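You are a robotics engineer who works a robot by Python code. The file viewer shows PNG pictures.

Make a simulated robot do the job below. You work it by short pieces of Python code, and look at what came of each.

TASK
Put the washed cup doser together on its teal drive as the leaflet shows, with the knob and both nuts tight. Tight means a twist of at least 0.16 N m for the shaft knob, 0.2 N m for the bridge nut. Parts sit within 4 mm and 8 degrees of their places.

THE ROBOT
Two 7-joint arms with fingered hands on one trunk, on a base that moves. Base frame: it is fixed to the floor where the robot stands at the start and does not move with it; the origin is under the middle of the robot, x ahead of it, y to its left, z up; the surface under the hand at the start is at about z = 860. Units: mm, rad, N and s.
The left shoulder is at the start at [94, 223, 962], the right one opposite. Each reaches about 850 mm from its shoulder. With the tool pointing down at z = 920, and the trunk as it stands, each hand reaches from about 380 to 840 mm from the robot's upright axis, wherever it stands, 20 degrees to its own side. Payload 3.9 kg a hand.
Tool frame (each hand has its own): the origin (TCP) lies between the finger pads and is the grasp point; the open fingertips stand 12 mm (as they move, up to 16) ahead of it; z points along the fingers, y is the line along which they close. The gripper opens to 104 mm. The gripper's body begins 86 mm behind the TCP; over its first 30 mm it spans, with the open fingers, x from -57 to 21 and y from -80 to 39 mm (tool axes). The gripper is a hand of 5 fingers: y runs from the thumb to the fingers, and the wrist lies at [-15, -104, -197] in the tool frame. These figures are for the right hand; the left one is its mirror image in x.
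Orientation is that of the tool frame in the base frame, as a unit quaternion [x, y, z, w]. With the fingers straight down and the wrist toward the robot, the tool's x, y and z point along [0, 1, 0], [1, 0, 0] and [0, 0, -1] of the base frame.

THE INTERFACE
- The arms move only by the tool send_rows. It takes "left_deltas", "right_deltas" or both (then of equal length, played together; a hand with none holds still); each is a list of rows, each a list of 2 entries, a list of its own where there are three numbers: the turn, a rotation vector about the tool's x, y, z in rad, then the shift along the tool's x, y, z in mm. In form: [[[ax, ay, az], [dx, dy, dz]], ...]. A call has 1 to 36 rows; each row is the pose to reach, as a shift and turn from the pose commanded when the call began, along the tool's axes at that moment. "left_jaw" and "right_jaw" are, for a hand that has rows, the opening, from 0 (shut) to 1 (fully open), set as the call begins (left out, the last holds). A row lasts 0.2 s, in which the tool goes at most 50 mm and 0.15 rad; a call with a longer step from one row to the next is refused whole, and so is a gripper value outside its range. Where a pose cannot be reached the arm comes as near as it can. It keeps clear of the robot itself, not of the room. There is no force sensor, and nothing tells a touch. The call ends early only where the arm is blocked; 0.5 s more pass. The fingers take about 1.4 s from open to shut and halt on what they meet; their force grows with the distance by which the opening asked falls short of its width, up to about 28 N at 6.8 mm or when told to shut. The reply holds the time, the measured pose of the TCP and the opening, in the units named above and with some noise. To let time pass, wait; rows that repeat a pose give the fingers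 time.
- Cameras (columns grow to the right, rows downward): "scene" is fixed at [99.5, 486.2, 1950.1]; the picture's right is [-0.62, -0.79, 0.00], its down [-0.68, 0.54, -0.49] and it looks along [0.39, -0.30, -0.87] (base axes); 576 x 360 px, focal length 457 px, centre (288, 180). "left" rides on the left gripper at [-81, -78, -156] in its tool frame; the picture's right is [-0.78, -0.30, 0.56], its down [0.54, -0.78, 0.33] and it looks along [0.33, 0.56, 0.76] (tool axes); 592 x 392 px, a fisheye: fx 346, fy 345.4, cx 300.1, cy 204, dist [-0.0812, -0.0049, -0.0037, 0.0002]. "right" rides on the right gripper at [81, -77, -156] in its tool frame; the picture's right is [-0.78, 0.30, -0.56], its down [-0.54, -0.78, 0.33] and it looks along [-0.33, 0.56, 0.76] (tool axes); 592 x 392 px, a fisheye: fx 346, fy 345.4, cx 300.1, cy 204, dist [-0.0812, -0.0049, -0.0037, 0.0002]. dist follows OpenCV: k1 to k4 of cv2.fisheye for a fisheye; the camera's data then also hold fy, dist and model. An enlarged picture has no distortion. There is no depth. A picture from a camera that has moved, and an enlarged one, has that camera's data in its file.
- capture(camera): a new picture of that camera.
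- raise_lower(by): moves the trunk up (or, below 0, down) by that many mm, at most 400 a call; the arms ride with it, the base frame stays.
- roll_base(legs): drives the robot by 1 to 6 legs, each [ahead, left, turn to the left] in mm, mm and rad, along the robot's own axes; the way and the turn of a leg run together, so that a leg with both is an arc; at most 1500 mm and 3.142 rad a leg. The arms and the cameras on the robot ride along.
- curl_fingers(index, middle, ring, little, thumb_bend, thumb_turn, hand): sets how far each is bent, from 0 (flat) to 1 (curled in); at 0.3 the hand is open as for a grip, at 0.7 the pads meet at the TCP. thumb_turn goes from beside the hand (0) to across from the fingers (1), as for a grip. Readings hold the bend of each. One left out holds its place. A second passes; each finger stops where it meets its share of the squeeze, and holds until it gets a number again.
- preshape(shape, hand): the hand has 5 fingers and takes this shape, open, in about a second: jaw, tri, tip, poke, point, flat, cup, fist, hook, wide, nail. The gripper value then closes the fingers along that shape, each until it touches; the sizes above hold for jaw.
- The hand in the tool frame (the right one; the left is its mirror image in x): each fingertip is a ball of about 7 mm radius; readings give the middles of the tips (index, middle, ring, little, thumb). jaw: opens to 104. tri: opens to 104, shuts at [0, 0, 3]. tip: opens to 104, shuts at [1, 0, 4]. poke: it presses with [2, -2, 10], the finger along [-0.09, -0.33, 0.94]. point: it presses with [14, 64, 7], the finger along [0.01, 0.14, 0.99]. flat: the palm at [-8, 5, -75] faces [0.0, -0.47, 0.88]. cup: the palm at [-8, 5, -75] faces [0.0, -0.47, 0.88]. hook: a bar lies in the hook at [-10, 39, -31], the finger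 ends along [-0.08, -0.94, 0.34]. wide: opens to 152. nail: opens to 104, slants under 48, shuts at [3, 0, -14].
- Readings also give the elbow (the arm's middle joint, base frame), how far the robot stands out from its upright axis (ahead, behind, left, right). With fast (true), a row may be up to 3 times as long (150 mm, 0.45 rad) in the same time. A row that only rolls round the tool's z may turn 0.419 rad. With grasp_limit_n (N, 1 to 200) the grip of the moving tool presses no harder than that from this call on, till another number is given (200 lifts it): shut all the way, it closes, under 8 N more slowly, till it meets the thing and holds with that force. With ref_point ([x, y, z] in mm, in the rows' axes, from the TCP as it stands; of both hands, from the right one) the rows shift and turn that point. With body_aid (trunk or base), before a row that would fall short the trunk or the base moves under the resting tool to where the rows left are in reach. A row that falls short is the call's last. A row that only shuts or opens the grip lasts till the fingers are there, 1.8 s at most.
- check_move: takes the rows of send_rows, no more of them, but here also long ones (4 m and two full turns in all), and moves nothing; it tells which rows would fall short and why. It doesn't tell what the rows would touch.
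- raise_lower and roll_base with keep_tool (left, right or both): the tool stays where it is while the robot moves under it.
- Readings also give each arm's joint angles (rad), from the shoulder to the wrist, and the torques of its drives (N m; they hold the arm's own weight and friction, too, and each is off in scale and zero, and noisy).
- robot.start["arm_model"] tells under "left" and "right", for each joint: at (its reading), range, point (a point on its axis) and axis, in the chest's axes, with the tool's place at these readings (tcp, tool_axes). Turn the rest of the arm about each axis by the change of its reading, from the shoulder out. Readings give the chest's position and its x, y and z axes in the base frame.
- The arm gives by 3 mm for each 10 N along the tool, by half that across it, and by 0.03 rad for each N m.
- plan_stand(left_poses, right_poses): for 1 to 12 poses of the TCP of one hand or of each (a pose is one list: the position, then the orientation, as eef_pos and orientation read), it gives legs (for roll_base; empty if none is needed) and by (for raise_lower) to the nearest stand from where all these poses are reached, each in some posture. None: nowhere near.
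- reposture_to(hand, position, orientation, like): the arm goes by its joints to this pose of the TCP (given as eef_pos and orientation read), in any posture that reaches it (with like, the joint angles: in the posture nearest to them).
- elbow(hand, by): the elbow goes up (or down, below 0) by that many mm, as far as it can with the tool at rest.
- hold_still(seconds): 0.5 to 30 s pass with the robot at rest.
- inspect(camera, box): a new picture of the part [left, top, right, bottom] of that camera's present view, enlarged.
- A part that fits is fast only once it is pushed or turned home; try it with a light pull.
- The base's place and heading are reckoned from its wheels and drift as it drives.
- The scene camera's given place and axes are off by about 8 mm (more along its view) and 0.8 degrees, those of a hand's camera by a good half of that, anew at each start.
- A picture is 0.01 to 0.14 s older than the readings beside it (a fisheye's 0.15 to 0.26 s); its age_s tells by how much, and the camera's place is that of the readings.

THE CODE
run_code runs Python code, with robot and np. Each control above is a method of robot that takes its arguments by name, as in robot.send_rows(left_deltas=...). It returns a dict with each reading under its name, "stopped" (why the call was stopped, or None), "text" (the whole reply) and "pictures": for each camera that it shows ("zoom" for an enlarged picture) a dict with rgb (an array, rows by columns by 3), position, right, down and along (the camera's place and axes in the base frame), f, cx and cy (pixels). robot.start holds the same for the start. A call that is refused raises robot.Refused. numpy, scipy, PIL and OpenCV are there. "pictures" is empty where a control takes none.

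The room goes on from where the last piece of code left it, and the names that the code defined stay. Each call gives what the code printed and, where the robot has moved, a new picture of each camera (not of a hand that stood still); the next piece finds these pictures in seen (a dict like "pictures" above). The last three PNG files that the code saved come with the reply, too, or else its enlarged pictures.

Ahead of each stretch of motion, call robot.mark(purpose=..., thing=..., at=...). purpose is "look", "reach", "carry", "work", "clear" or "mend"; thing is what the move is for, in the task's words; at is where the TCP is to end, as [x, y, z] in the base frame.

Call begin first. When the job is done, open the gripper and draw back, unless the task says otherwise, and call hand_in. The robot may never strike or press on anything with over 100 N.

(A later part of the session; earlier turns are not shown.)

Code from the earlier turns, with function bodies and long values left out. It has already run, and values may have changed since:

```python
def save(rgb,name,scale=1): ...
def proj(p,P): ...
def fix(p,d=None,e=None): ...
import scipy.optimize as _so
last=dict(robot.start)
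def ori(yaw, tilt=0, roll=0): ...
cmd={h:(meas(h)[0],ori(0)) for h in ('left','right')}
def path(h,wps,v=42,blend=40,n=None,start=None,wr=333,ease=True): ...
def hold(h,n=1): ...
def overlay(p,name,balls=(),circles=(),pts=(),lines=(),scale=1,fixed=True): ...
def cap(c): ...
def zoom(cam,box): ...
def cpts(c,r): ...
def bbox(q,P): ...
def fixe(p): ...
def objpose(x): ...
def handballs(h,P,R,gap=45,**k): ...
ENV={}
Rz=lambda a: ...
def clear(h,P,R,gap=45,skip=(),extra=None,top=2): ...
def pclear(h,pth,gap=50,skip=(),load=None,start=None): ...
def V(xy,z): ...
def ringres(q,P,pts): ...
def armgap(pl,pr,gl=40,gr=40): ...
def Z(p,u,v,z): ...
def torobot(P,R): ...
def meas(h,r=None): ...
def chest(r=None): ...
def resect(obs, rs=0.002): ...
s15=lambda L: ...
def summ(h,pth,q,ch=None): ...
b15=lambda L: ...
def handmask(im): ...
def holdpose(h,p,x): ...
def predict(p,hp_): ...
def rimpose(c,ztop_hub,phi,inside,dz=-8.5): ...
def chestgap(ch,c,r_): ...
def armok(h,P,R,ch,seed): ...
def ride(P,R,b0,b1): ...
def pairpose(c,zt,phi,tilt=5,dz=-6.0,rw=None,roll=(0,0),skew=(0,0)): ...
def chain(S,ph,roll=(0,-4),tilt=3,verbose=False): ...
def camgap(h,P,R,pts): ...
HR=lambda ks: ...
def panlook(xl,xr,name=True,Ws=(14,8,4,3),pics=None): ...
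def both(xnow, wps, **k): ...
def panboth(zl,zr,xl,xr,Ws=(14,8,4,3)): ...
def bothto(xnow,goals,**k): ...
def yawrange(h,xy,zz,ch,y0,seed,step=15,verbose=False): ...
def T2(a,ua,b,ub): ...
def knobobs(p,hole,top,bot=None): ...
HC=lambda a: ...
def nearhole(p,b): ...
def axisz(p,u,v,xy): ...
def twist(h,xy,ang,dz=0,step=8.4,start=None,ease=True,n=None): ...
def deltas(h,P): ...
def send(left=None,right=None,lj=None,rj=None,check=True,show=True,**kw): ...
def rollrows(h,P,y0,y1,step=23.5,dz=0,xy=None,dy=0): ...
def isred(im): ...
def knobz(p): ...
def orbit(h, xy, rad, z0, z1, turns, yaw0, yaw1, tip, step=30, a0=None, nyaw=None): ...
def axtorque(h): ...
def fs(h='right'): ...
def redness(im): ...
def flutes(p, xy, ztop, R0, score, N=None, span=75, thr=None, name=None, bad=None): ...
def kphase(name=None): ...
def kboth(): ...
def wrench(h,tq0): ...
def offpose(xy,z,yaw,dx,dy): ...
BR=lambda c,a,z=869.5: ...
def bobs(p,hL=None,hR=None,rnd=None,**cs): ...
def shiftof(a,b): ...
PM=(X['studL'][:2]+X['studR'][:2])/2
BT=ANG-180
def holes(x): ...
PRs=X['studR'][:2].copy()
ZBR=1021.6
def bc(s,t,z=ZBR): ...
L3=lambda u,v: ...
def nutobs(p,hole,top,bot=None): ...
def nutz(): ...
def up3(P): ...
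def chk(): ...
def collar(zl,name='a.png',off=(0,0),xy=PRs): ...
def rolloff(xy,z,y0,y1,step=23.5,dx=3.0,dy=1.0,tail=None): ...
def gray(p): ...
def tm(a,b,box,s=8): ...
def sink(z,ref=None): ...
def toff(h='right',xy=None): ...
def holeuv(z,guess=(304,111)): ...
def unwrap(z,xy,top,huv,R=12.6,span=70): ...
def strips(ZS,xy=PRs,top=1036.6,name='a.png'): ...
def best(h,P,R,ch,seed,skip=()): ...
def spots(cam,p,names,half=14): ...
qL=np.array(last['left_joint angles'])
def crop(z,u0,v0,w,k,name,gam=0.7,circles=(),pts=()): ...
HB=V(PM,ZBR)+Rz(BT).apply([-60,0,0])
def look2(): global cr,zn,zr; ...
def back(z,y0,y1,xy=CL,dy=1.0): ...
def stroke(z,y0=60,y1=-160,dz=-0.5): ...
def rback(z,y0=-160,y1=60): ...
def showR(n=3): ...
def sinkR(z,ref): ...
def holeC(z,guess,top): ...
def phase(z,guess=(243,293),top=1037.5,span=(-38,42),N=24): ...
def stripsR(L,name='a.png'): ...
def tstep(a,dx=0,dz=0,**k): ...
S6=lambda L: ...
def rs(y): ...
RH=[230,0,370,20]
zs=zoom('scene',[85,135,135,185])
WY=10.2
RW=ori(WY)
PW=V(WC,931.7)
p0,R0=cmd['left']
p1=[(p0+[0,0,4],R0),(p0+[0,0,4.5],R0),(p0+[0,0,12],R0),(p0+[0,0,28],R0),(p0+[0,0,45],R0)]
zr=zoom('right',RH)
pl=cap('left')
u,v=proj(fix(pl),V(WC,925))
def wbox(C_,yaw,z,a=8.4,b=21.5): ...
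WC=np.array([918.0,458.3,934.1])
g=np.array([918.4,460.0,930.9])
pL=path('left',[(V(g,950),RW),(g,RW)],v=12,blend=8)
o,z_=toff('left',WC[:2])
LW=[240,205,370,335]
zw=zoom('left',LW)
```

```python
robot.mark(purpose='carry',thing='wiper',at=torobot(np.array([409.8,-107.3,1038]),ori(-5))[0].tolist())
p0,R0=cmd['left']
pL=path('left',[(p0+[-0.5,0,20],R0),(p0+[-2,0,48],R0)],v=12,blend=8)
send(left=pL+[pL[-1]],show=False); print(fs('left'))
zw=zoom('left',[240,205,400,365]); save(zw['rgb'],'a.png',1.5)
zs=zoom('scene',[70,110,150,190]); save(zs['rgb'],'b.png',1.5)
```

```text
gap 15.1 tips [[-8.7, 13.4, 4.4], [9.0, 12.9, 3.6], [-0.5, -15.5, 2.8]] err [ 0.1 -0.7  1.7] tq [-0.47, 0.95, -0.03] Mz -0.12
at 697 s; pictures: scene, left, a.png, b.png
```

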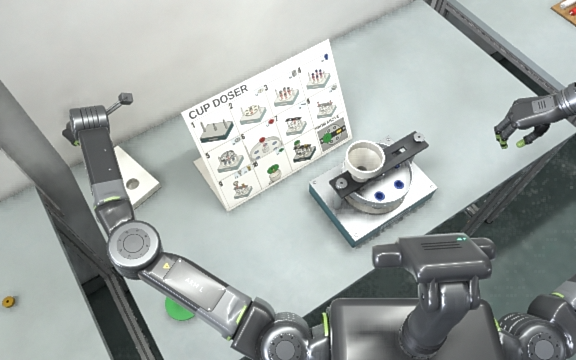

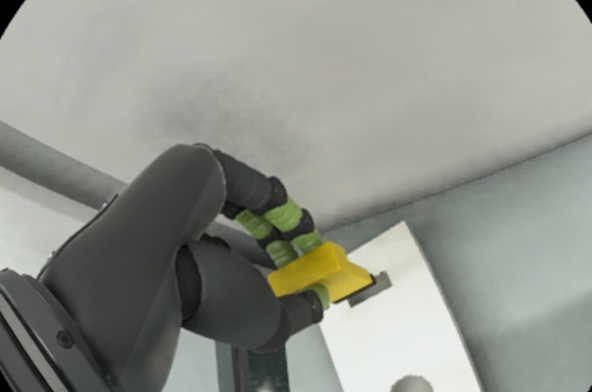

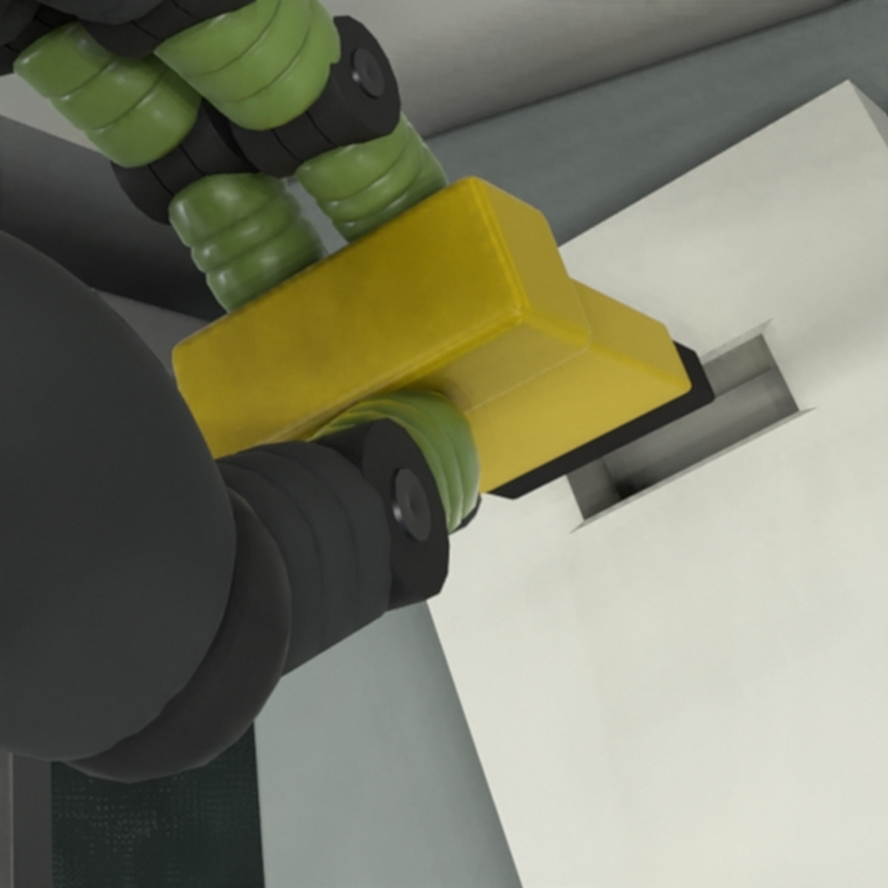

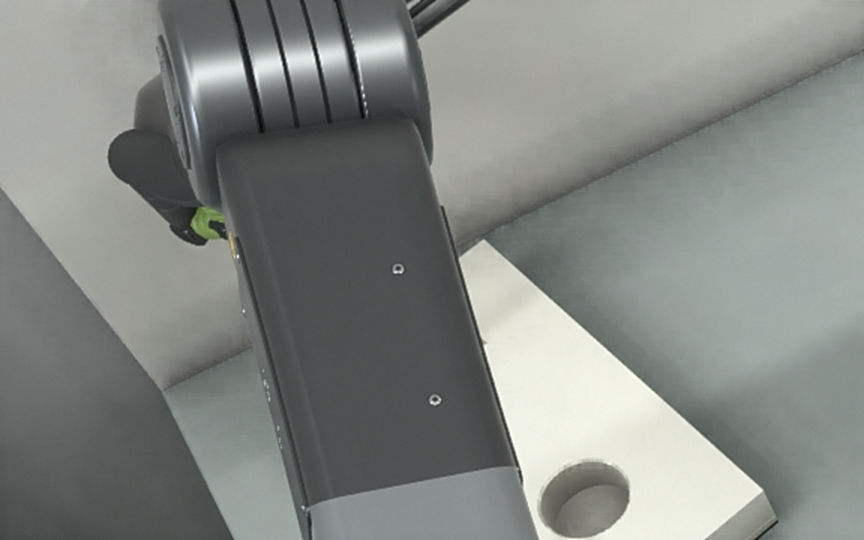

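```python
def wmodel(d):
    hh,sa,sb,sl,ba,bl=d; A,B=8.25,21.5
    return {'tFR':(A,-B,0),'tNR':(-A,-B,0),'tFL':(A,B,0),'tNL':(-A,B,0),'hNR':(-A,-B,-hh),'hFR':(A,-B,-hh),'hNL':(-A,B,-hh),'sNR':(-sa,-sb,-sl),'sFR':(sa,-sb,-sl),'sNL':(-sa,sb,-sl),'bNR':(-ba,-sb,-bl),'bFR':(ba,-sb,-bl),'bNL':(-ba,sb,-bl)}
ob={'tFR':(472,175),'tNR':(526,313),'tFL':(171,346),'hNR':(592,346),'hFR':(543,211),'sNR':(692,388),'sFR':(666,326),'sNL':(481,492),'bNR':(715,398),'bFR':(696,352),'bNL':(514,499)}
qw=fixe(zw); ztop=934.1+(meas('left')[0][2]-932.7)
def rs(y):
    P,R=objpose(y[:6]); m=wmodel(y[6:])
    return np.r_[np.concatenate([proj(qw,P+R.apply(m[k]))-np.array(v)/1.5 for k,v in ob.items()]),(y[2]-ztop)*2,(y[11]-70)*0.5]
s=_so.least_squares(rs,[916,458,ztop,0,0,WY,18.5,5.5,17.5,58,3.5,70],loss='soft_l1',f_scale=2); print(s.x.round(1),rs(s.x).round(0))
WD=s.x[6:]; xw=s.x[:6]; HW=holdpose('left',zw,xw); print(HW[0],HW[1].apply([0,0,1]),HW[1].apply([1,0,0]))
SLOT=V(PM,ZBR)+Rz(BT).apply([60,0,0]); print(SLOT)
def wpose(ztop,xy=None):
    Ro=Rz(BT+90); R=Ro*HW[1].inv(); return V(SLOT if xy is None else xy,ztop)-R.apply(HW[0]),R
G=wpose(1102); G=(G[0]+[1.3,1.0,0],G[1]); print(G[0],G[1].apply([0,0,1]),G[1].apply([0,1,0]))
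ENV.pop('wiper')
ld=np.array([[x_,0,z_,8] for x_ in (-13,0,13) for z_ in (8,25,45,62)])
pL=path('left',[(np.array([850,455,1020.]),ori(6)),(np.array([600,350,1110.]),ori(-12)),(np.array([535,20,1130.]),ori(-12)),(np.array([470,-100,1125.]),ori(-7)),(G[0]+[0,0,16],G[1]),G],blend=[40,100,70,40,14],v=42)
pclear('left',pL,16,load=ld); print(summ('left',pL,last['left_joint angles'])); armgap(pL+[wpose(1040)],[cmd['right']]); print(clear('left',*wpose(1040),36,top=3))
print(robot.check_move(left_deltas=deltas('left',pL+[wpose(1040)]))['text'])
```

```text
[916.2 459.2 981.8   0.5   1.1   8.2  16.3   4.4  16.7  58.8   3.6  69. ] [ 1. -0. -1. -0. -1.  1.  1. -3. -0.  1. -1.  2. -0.  3. -0.  0.  2. -0.  1. -2. -0. -2. -0. -0.]
[ 0.    0.03 -1.84] [-0.01  0.01 -1.  ] [-0.03  1.    0.01]
[ 409.84 -107.31 1021.6 ]
[ 411.12 -106.33 1100.16] [ 0.01 -0.01 -1.  ] [ 1.   -0.05  0.01]
left 24 rows, clear [(8.4, 'bridge', 23), (24.6, 'nutR', 23), (29.4, 'rack', 0), (29.6, 'wall', 0)]
(array([ 2.38, -0.05, -1.75,  1.27,  1.64, -1.77,  1.81]), array([ 398.,  204., 1277.]), 0, (135, 'wall', 0), np.float64(1.81))
hands apart (75, 24) 25
[(5.7, 'bridge'), (24.6, 'funnel'), (36.3, 'nutR')]
every row is in reach
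left fingertips at the last pose, as now bent (base frame): [[430.0, -118.0, 1033.0], [431.0, -100.0, 1034.0], [414.0, -82.0, 1102.0], [413.0, -70.0, 1107.0], [403.0, -108.0, 1034.0]]
at 697 s; pictures: scene
```

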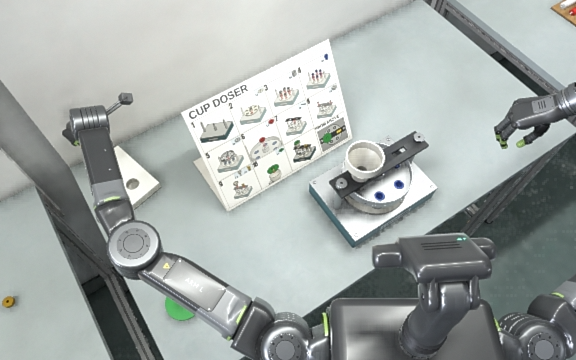

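```python
send(left=pL+[pL[-1]]); print(fs('left'))
def wlines(P,R):
    m=wmodel(WD); a,b=WD[4],WD[2]; L=WD[5]
    return [[P+R.apply([s*a,t*b,-L]) for s,t in ((1,1),(1,-1),(-1,-1),(-1,1),(1,1))],[P+R.apply([s*8.25,t*21.5,0]) for s,t in ((1,1),(1,-1),(-1,-1),(-1,1),(1,1))]]
slotl=wbox(SLOT,BT+90,ZBR,6.5,19.5)
zw=zoom('left',[260,200,420,360]); overlay(zw,'a.png',lines=wlines(V(SLOT,1102),Rz(BT+90))+[slotl],scale=1.5)
pr=cap('right'); u,v=proj(fix(pr),V(SLOT,1050)); print(u,v); RS=[u-50,max(v-50,0),u+50,v+50]
zr=zoom('right',RS); overlay(zr,'b.png',lines=wlines(V(SLOT,1102),Rz(BT+90))+[slotl],circles=[(V(PRs,1036.6),3.3)],scale=1.5)
```

```text
clock 703.2 stopped None base [52.1, 244.3, -0.659] chest [56.8, 236.6, 1080.8]
left [ 407.88 -106.45 1099.  ] err [-3.25 -0.12 -1.16] [ 0.49 -0.02 -0.18] gap 15.2 q [ 2.34 -0.05 -1.69  1.28  1.58 -1.82  1.82]
right [ 245.15 -297.68 1076.5 ] err [-1.65 -2.48  0.7 ] [ 0.36 -0.03  0.28] gap 20.5 q [ 2.1   0.99 -1.53  1.32  2.27 -1.64 -0.96]
gap 15.2 tips [[-8.7, 12.5, 4.4], [7.1, 13.9, 2.5], [0.0, -15.0, 1.9]] err [-3.2 -0.1 -1.2] tq [-1.0, -0.09, -0.01] Mz -0.12
343.07266112041935 58.014793201674564
at 703 s; pictures: scene, left, a.png, b.png
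```

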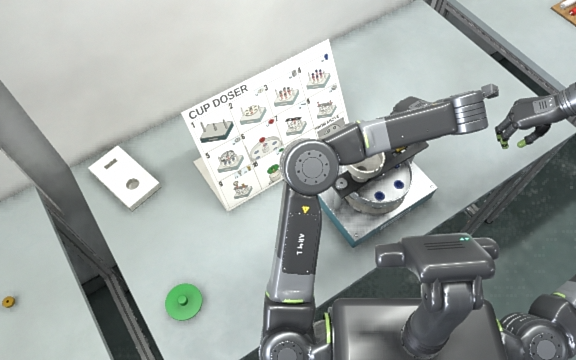

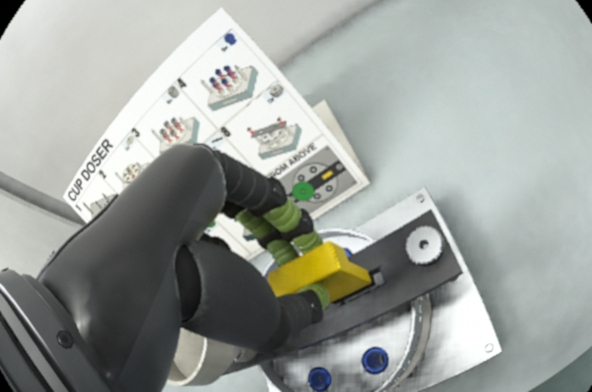

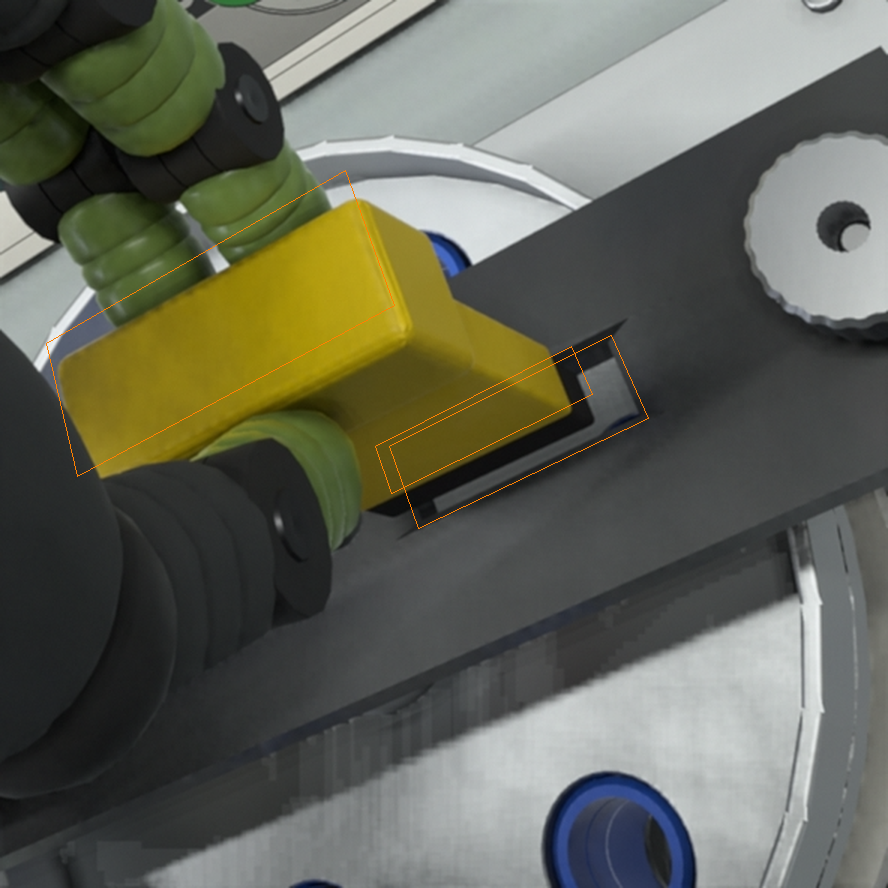

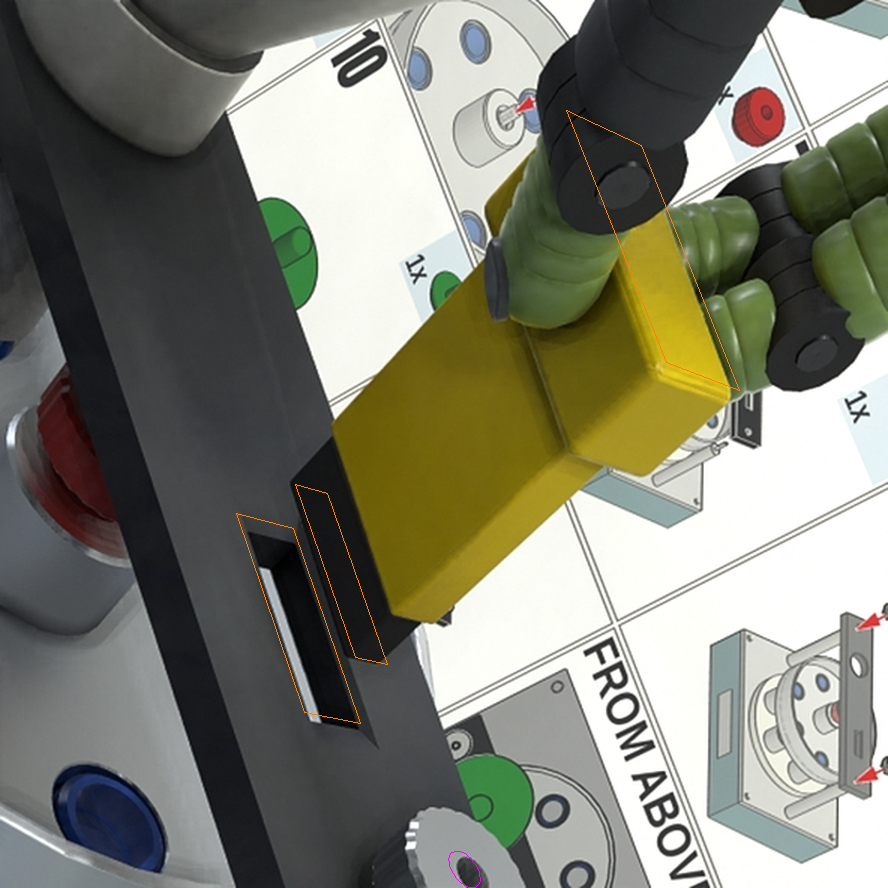

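```python
A15=lambda u,v:np.array([u,v])/1.5
sc=lambda s,t,z=ZBR-1.2:V(SLOT,z)+Rz(BT+90).apply([s*5.6,t*18.4,0])
resect([(zw,V(PRs,1036.6),A15(844,226)),(zw,sc(1,-1),A15(612,337)),(zw,sc(-1,-1),A15(641,416)),(zw,sc(-1,1),A15(421,523))])
resect([(zr,V(PRs,1036.6),A15(469,872)),(zr,sc(1,1),A15(294,541)),(zr,sc(-1,1),A15(247,531)),(zr,sc(1,-1),A15(360,723)),(zr,sc(-1,-1),A15(312,721))])
obL={'tFR':(361,198),'tNR':(410,338),'tFL':(58,363),'hNR':(475,368),'sNR':(572,412),'sFR':(551,350),'sNL':(364,511),'bNR':(593,426),'bFR':(577,375),'bNL':(393,517)}
obR={'bNL':(290,483),'bNR':(348,657),'bFR':(382,664),'sNL':(332,425),'sNR':(393,614),'sFR':(432,624),'tNR':(658,370),'tFR':(731,397),'hNR':(570,459),'hFR':(642,476)}
qw=fixe(zw); qr=fixe(zr)
def rs(y):
    P,R=objpose(y[:6]); m=wmodel(y[6:])
    return np.r_[np.concatenate([proj(qw,P+R.apply(m[k]))-np.array(v)/1.5 for k,v in obL.items()]),np.concatenate([proj(qr,P+R.apply(m[k]))-np.array(v)/1.5 for k,v in obR.items()])]
s=_so.least_squares(rs,[*V(SLOT,1101),0,0,BT+90,*WD],loss='soft_l1',f_scale=2); print(s.x.round(1),rs(s.x).round(0))
WD=s.x[6:]; xw=s.x[:6]; P,R=objpose(xw); print('top',P-V(SLOT,0),'blade',P+R.apply([0,0,-WD[5]])-SLOT)
```

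```text
camera offset [-0.16 -0.2  -0.64] [ 0.02 -0.01 -0.03] [[2, -1], [-3, 5], [-1, 0], [1, -2]]
camera offset [-2.76 -0.12  1.06] [-0.01  0.02  0.01] [[2, 0], [1, 1], [0, 0], [-1, 1], [-1, -3]]
[ 406.1 -107.9 1102.     0.5    0.2   -5.9   16.4    4.4   16.8   57.1    3.8   68.1] [ 0. -1. -0. -1. -3.  1.  3. -1.  0.  0. -2.  1. -4.  1.  6. -3.  3. -3.  1.  0.  1. -1.  0. -1. -0.  0.  0.  6. -2. -2. -2. -2. -1. -1. -1.  1. -0. -4.  1.
  1.]
top [  -3.72   -0.58 1102.03] blade [-3.97  0.05 12.29]
at 703 s; pictures: none, as the robot has not moved
```

```python
p0,R0=cmd['left']; m0=meas('left')[0]; R1=Rz(0.8)*R0
rows=[(p0+[2,0.1,-1],R1),(p0+[3.6,0.3,-4],R1),(p0+[3.6,0.3,-8],R1),(p0+[3.6,0.3,-13],R1),(p0+[3.6,0.3,-18],R1),(p0+[3.6,0.3,-21],R1)]
send(left=rows,show=False); print(fs('left'),meas('left')[0]-m0)
zw=zoom('left',[260,200,420,360]); save(255*(zw['rgb']/255.)**0.75,'a.png',1.2)
zr=zoom('right',RS); save(255*(zr['rgb']/255.)**0.75,'b.png',1.2)
```

```text
gap 14.4 tips [[-8.9, 12.5, 3.7], [9.2, 12.3, 4.5], [-1.5, -15.3, 2.6]] err [-1.7 -0.2 -0.2] tq [-1.06, -0.09, 0.0] Mz -0.12 [  5.1    0.17 -20.  ]
at 705 s; pictures: scene, left, a.png, b.png
```

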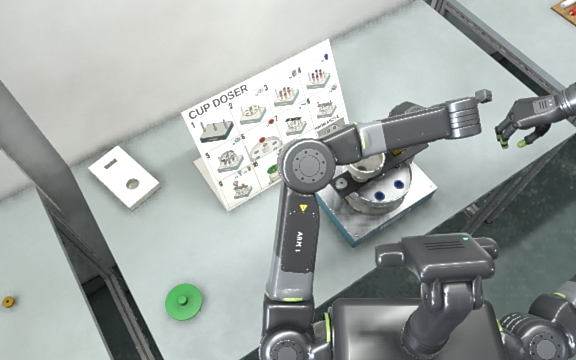

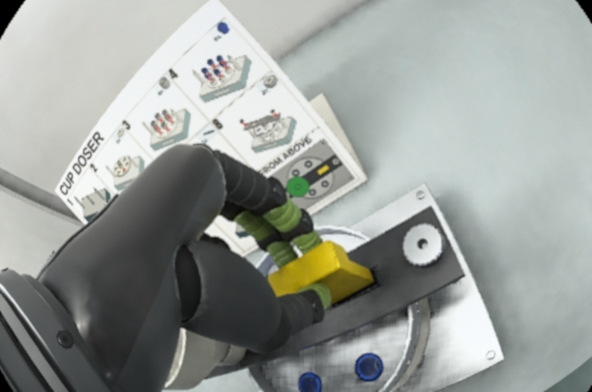

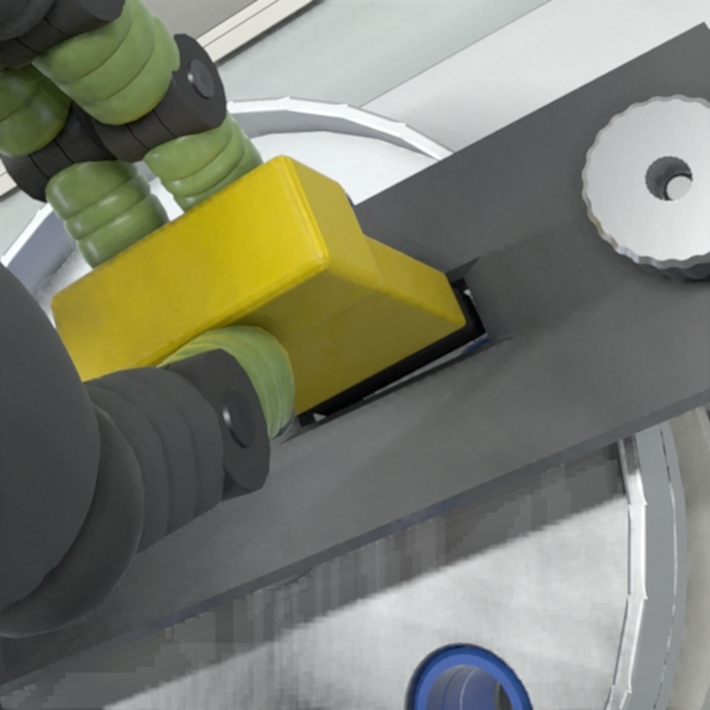

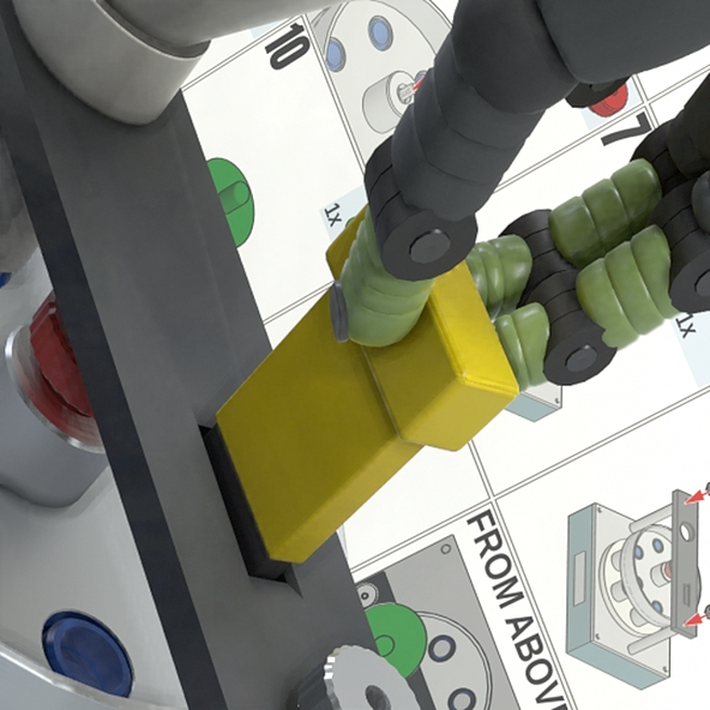

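```python
p0,R0=cmd['left']; m0=meas('left')[0]
pL=path('left',[(p0+[-0.7,0,-12],R0),(p0+[-0.7,0,-44.5],R0)],v=8,blend=5); pclear('left',pL,16,skip=('bridge',))
send(left=pL,show=False); print(fs('left'),meas('left')[0]-m0)
zw=zoom('left',[240,200,400,360]); save(255*(zw['rgb']/255.)**0.75,'a.png',1.2)
zr=zoom('right',[285,15,385,115]); save(255*(zr['rgb']/255.)**0.75,'b.png',1.4)
```

```text
left 9 rows, clear [(23.6, 'funnel', 8), (35.4, 'nutR', 6), (41.0, 'knob', 8), (46.1, 'studR', 6)]
gap 14.4 tips [[-9.0, 12.6, 3.8], [9.2, 12.3, 4.5], [0.3, -14.5, 3.0]] err [-2.1  0.1  1. ] tq [-0.4, -0.01, -0.07] Mz -0.14 [ -1.1    0.31 -43.3 ]
at 707 s; pictures: scene, left, a.png, b.png
```

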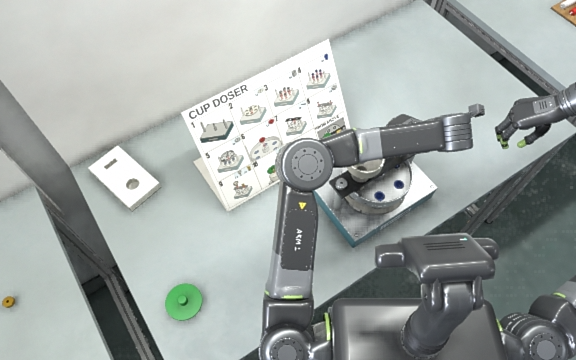

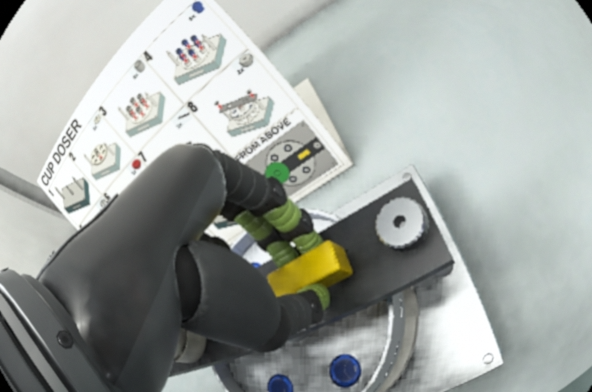

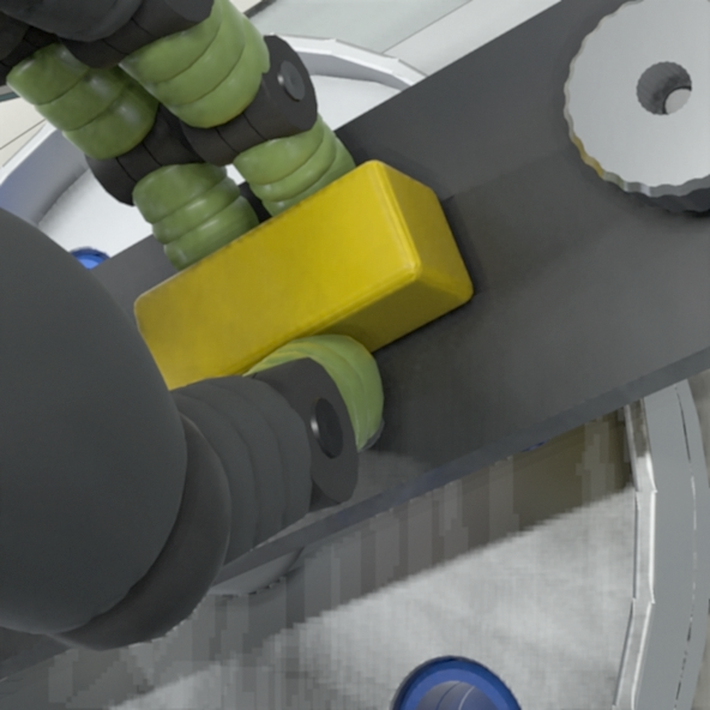

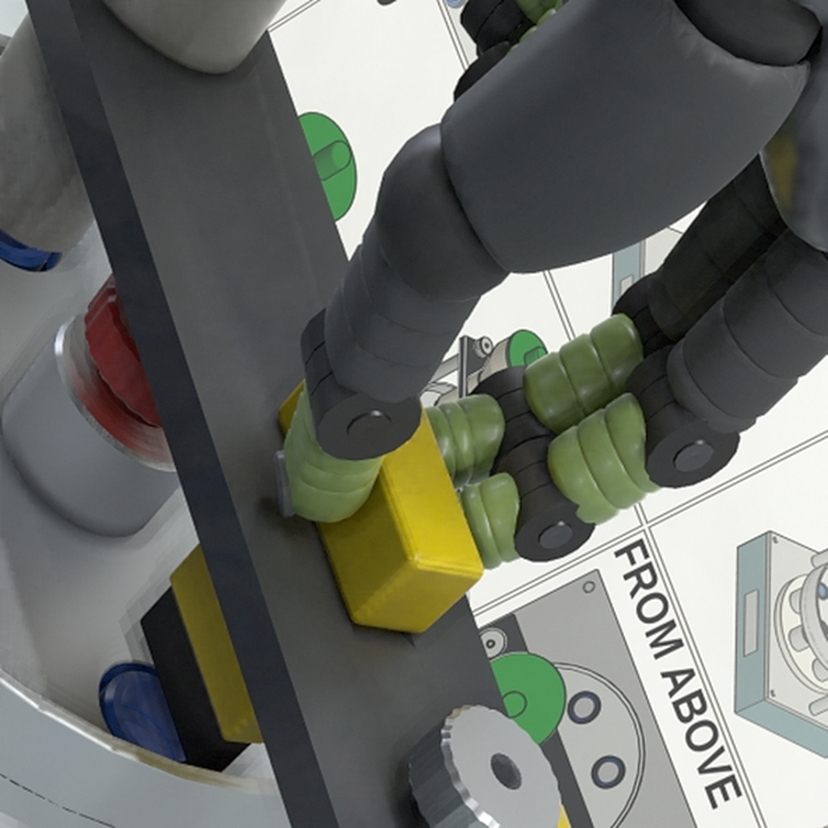

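```python
p0,R0=cmd['left']; m0=meas('left')[0]
send(left=[(p0+[0,0,-2],R0),(p0+[0,0,-3.2],R0)],show=False); print(fs('left'),meas('left')[0]-m0)
zr=zoom('right',[285,15,385,115]); save(255*(zr['rgb']/255.)**0.75,'b.png',1.4)
zs=zoom('scene',[150,270,220,335]); overlay(zs,'a.png',circles=[(np.array([472.5,498.8,866]),48),(np.array([472.5,498.8,890]),11)],scale=1.5)
```

```text
gap 15.1 tips [[-9.0, 12.6, 3.8], [9.2, 12.3, 4.5], [0.3, -14.5, 3.0]] err [-3.2 -0.4  3.3] tq [0.27, 0.11, -0.2] Mz -0.21 [-1.1  -0.49 -0.9 ]
at 708 s; pictures: scene, b.png, a.png
```

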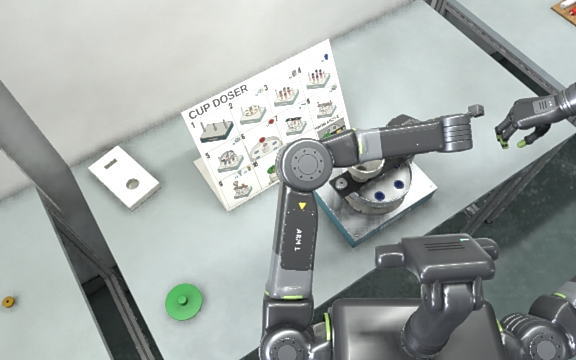

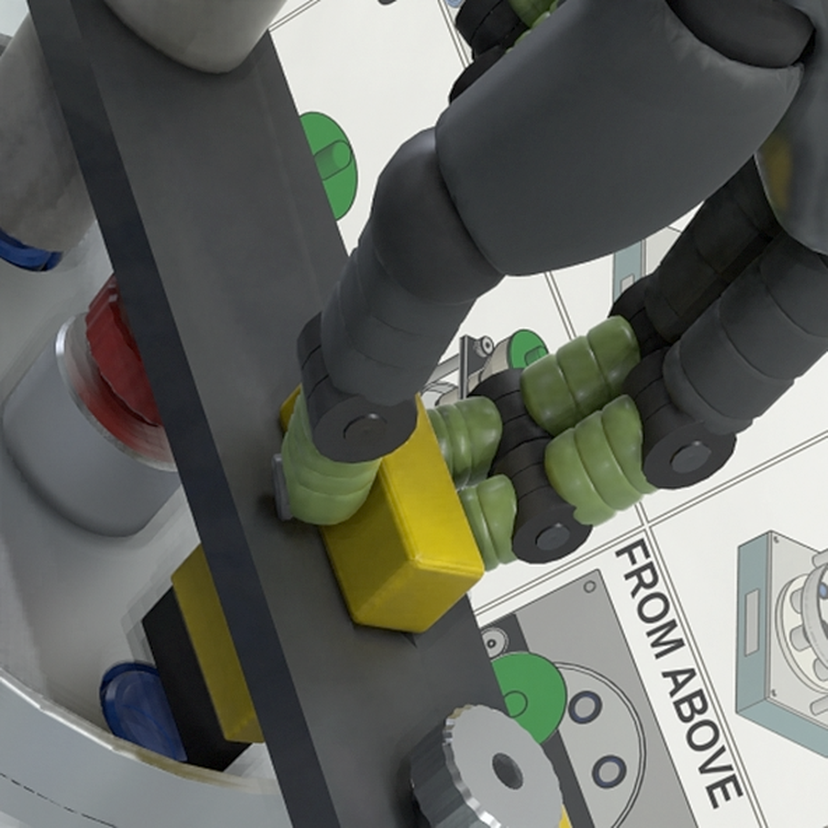

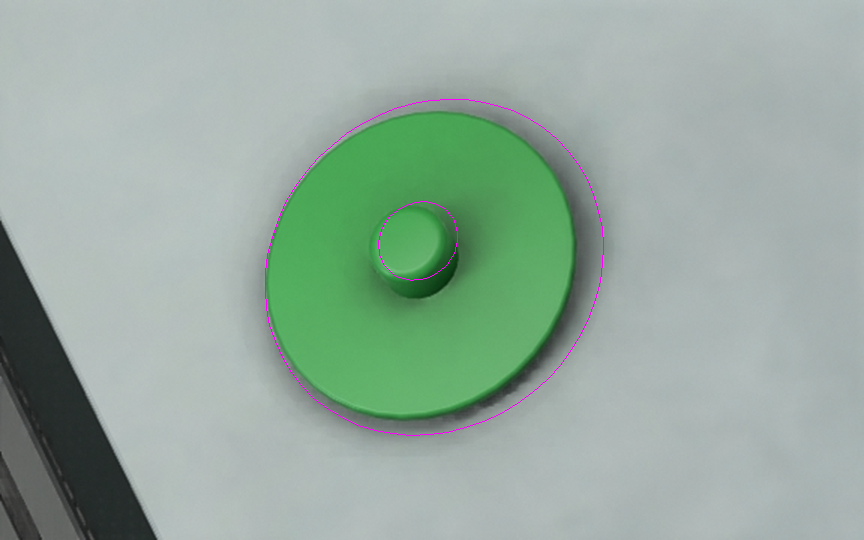

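```python
ENV['wiper']=('box',V(SLOT,1030),Rz(BT+90),np.array([8.5,21.5,8.3]))
LD=Z(zs,420/1.5,265/1.5,872); print(LD, Z(zs,408/1.5,244/1.5,890))
ENV['lid']=('cyl',LD[:2],44,861,873); ENV['lidknob']=('cyl',LD[:2],11,861,892)
p0,R0=cmd['left']
p1=[(p0+[0,0,2.5],R0),(p0+[0,0,3.5],R0),(p0+[0,0,10],R0),(p0+[1,0,24],R0)]
for yl in (-85,-100,-120):
    RLd=ori(yl); PLd=V(LD,885)
    pL=path('left',[(p0+[15,0,75],ori(-8)),(np.array([520,-20,1140.]),ori(-30)),(np.array([545,250,1070.]),ori(yl*0.7)),(PLd+[10,-15,95],ori(yl)),(PLd+[0,0,40],RLd)],blend=[35,70,100,35],v=46,start=p1[-1])
    pclear('left',pL,38,start=p1[-1]); print(yl,summ('left',pL+[(PLd,RLd)],last['left_joint angles']), chestgap(chest(),*handballs('left',PLd,RLd,38)))
    print(robot.check_move(left_deltas=deltas('left',p1+pL+[(PLd,RLd)]))['text'][:300])
```

```text
[472.65 502.21 872.  ] [473.48 501.52 890.  ]
left 20 rows, clear [(14.8, 'wiper', 0), (26.2, 'funnel', 4), (26.3, 'lidknob', 19), (28.4, 'bridge', 0)]
-85 (array([ 2.32,  2.39, -1.71,  2.13,  1.91, -1.7 , -0.92]), array([221., 690., 946.]), 0, (81, 'table', 20), np.float64(1.78)) 286
every row is in reach
left fingertips at the last pose, as now bent (base frame): [[470.0, 489.0, 881.0], [488.0, 490.0, 881.0], [503.0, 508.0, 950.0], [514.0, 511.0, 955.0], [477.0, 517.0, 883.0]]
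left 20 rows, clear [(14.8, 'wiper', 0), (26.3, 'funnel', 4), (26.3, 'lidknob', 19), (28.4, 'bridge', 0)]
-100 (array([ 2.24,  2.3 , -1.73,  2.06,  2.01, -1.73, -1.15]), array([240., 700., 973.]), 0, (95, 'table', 20), np.float64(1.82)) 281
every row is in reach
left fingertips at the last pose, as now bent (base frame): [[467.0, 492.0, 881.0], [485.0, 488.0, 881.0], [503.0, 502.0, 950.0], [516.0, 501.0, 955.0], [481.0, 517.0, 883.0]]
left 20 rows, clear [(14.9, 'wiper', 0), (26.3, 'lidknob', 19), (26.6, 'funnel', 3), (28.7, 'bridge', 0)]
-120 (array([ 2.11,  2.17, -1.73,  2.  ,  2.1 , -1.79, -1.44]), array([ 270.,  707., 1009.]), 0, (115, 'table', 20), np.float64(1.9)) 276
every row is in reach
left fingertips at the last pose, as now bent (base frame): [[464.0, 496.0, 881.0], [480.0, 486.0, 881.0], [502.0, 493.0, 950.0], [513.0, 489.0, 955.0], [486.0, 515.0, 883.0]]
at 708 s; pictures: scene
```

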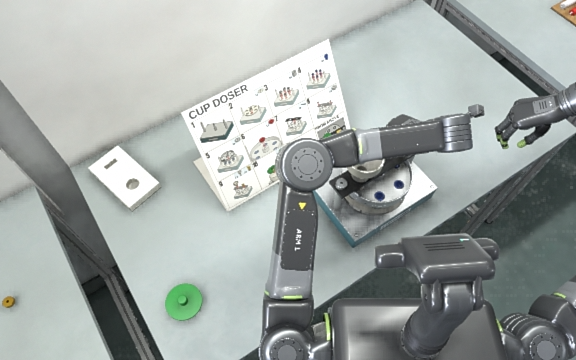

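```python
yl=-115; RLd=ori(yl); PLd=V(LD,885)
pL=path('left',[(p0+[15,0,75],ori(-8)),(np.array([520,-20,1140.]),ori(-30)),(np.array([545,250,1070.]),ori(-78)),(PLd+[10,-15,100],ori(yl+3)),(PLd+[0,0,42],RLd)],blend=[35,70,100,35],v=46,start=p1[-1])
robot.mark(purpose='clear',thing='wiper',at=torobot(*p1[-1])[0].tolist())
send(left=p1,lj=0.38,show=False); print(fs('left'))
zr=zoom('right',[285,15,385,115]); save(255*(zr['rgb']/255.)**0.75,'b.png',1.2)
robot.mark(purpose='reach',thing='lid',at=torobot(PLd,RLd)[0].tolist())
send(left=pL+[pL[-1]]); print(last['left_elbow'])
pl=cap('left'); u,v=proj(fix(pl),V(LD,878)); zd=zoom('left',[u-85,v-85,u+85,min(v+85,392)]); overlay(zd,'a.png',circles=[(V(LD,872),43.5),(V(LD,890),11)],scale=1.5)
```

```text
gap 38.9 tips [[-8.4, 25.4, 3.6], [9.1, 26.1, 4.7], [-0.2, -28.0, 2.1]] err [-3.   0.2 -0.6] tq [-1.02, -0.12, -0.02] Mz -0.14
clock 713.9 stopped None base [52.1, 244.3, -0.659] chest [59.3, 239.0, 1077.4]
left [470.91 500.43 928.6 ] err [-1.74 -1.78  1.6 ] [-0.03 -0.11  0.1 ] gap 40.6 q [ 1.94  2.16 -1.49  2.02  2.23 -1.76 -1.32]
right [ 243.77 -295.17 1078.2 ] err [-3.03  0.03  2.4 ] [ 0.21 -0.09  0.28] gap 20.5 q [ 2.1   0.99 -1.52  1.31  2.26 -1.65 -0.96]
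[275.5, 713.5, 1036.4]
at 714 s; pictures: scene, left, b.png, a.png
```

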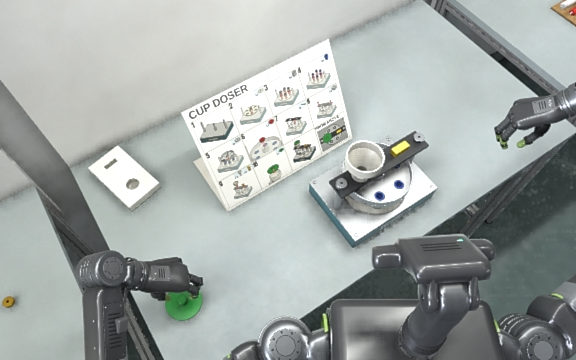

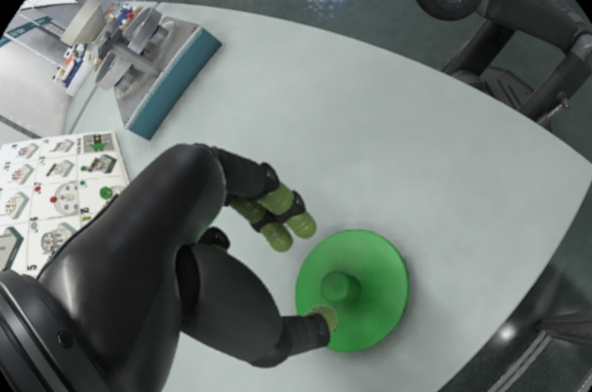

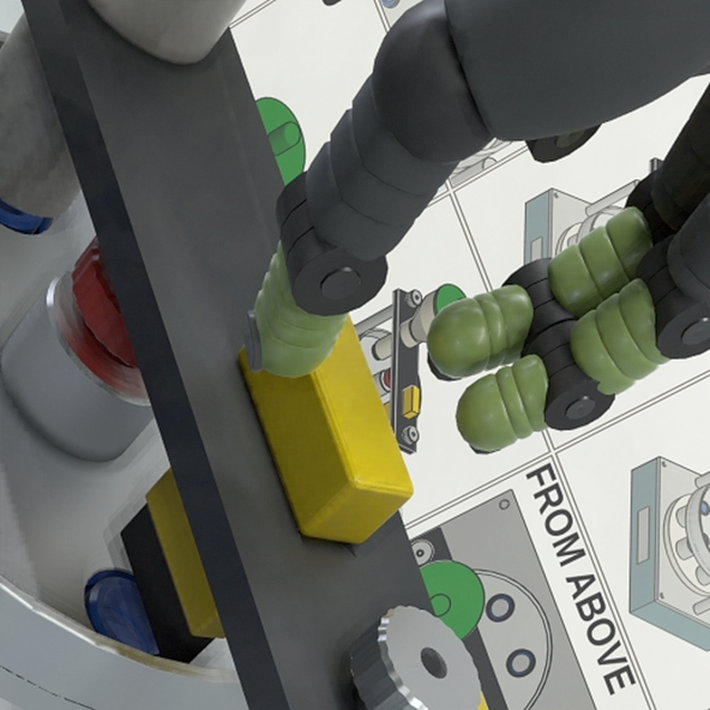

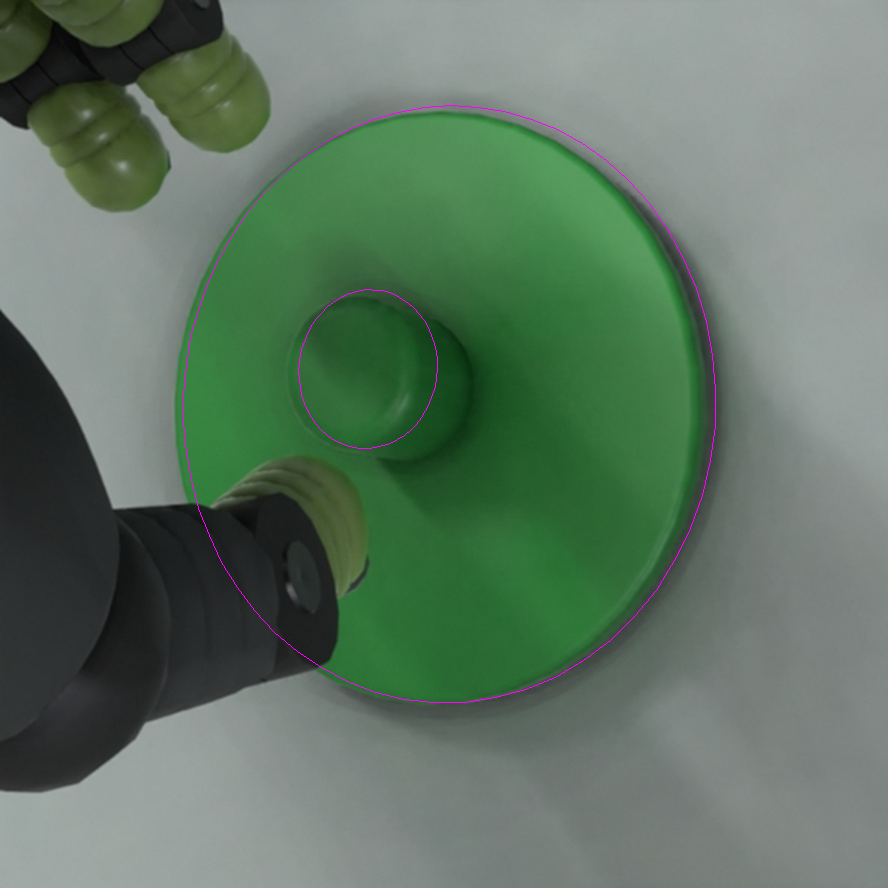

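```python
qd=fixe(zd); qs=fixe(zs)
def rs(y):
    c=y[:2]; f=lambda z,r:cpts(V(c,z),r)
    return np.r_[bbox(qd,f(y[2],y[3]))-np.array(b15((176,704,111,702))),bbox(qs,f(y[2],y[3]))-np.array(b15((267,575,111,419))),
      ringres(qd,f(y[4],y[5]),s15([(473,390),(455,440),(410,462),(460,340)])),ringres(qs,f(y[4],y[5]),s15([(458,265),(440,292),(415,299),(385,288)])),
      ringres(qd,f(y[6],y[5]),s15([(288,375),(305,320),(355,294),(310,430)])),ringres(qs,f(y[6],y[5]),s15([(370,248),(385,215),(415,206)]))]
s=_so.least_squares(rs,[*LD[:2],871,43,873,11,890],loss='soft_l1',f_scale=2); print(s.x.round(1),rs(s.x).round(0))
```

```text
[473.8 501.3 871.8  43.4 874.   11.  890.3] [ 1.  0. -1.  1. -0. -1. -0. -2. -1.  1.  1. -1.  1.  2.  1.  3.  1.  1. -1. -0. -1. -1. -2.]
at 714 s; pictures: none, as the robot has not moved
```

```python
LD=np.array([473.8,501.3,874.0]); g=V(LD,887.0)+RLd.apply([0,1.2,0])+[1.6,1.4,0]
pL=path('left',[(V(g,908),RLd),(g,RLd)],v=14,blend=10)
send(left=pL,show=False); print(fs('left'),toff('left',LD[:2]),last['left_elbow'])
o,z_=toff('left',LD[:2])
if np.abs(o-[0,-1.2]).max()<2.8 and 886.5<z_<889.8:
    send(left=hold('left',3),lj=0.125,grasp_limit_n=10,show=False); print(fs('left'),toff('left',LD[:2]))
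zd=zoom('left',[230,190,410,370]); save(zd['rgb'],'a.png',1.5)
```

```text
gap 40.6 tips [[-8.4, 25.4, 3.6], [9.1, 26.2, 3.5], [-0.2, -28.0, 2.1]] err [-2.2  0.   0. ] tq [0.7, 0.28, 0.01] Mz -0.02 (array([ 1.1, -0.2]), np.float64(887.0)) [264.6, 712.1, 1036.8]
gap 14.0 tips [[-8.3, 11.8, 4.3], [9.6, 12.7, 3.3], [-0.3, -15.8, 2.2]] err [-2.2 -0.1  0.1] tq [0.8, 0.19, -0.05] Mz -0.11 (array([ 1.1, -0.3]), np.float64(887.1))
at 717 s; pictures: scene, left, a.png
```

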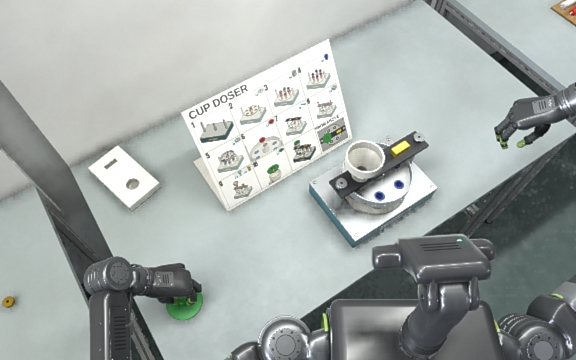

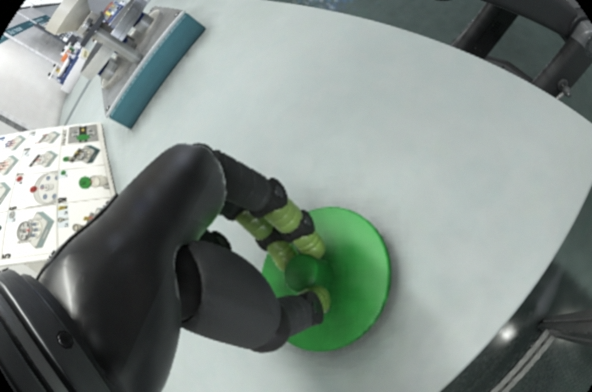

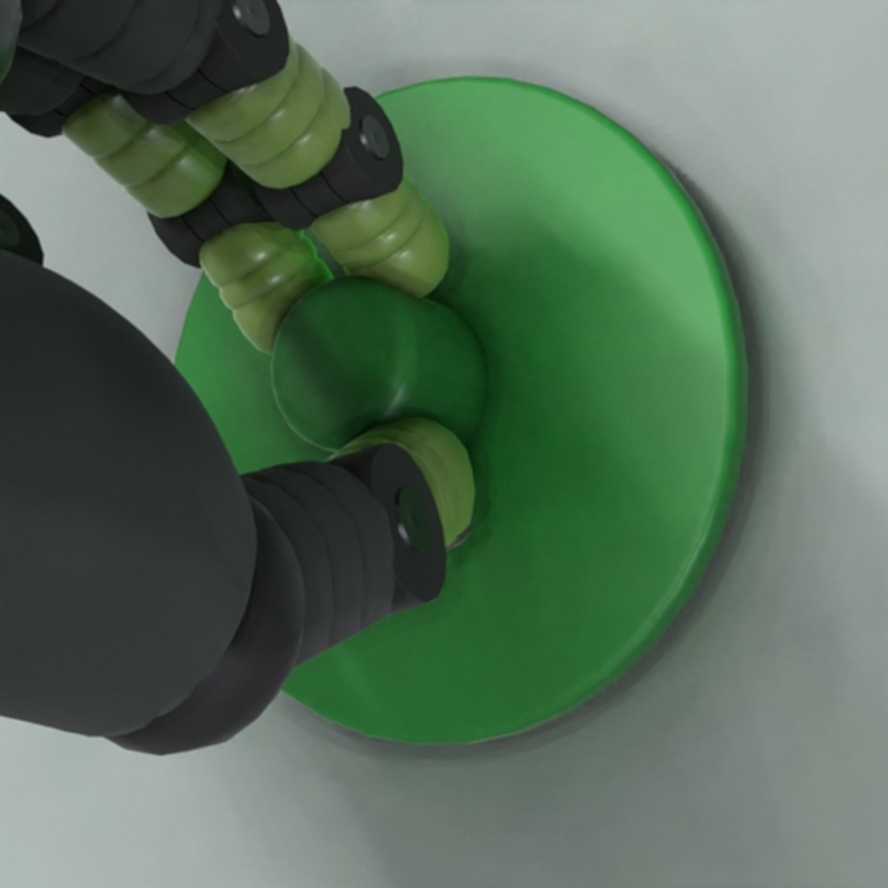

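```python
robot.mark(purpose='carry',thing='lid',at=torobot(V(HB,1118),RLd)[0].tolist())
p0,R0=cmd['left']
pL=hold('left',1)+path('left',[(p0+[0,0,30],R0)],v=11)
send(left=pL+[pL[-1]],lj=0.085,grasp_limit_n=11,show=False); print(fs('left'))
zd=zoom('left',[230,190,410,370]); save(zd['rgb'],'a.png',1.5)
zs2=zoom('scene',[150,265,220,330]); save(zs2['rgb'],'b.png',1.5)
```

```text
gap 12.3 tips [[-8.3, 11.8, 4.3], [9.6, 12.7, 3.3], [-0.3, -15.8, 2.2]] err [-0.5 -0.6 -0.8] tq [0.87, 0.19, -0.03] Mz -0.1
at 719 s; pictures: scene, left, a.png, b.png
```

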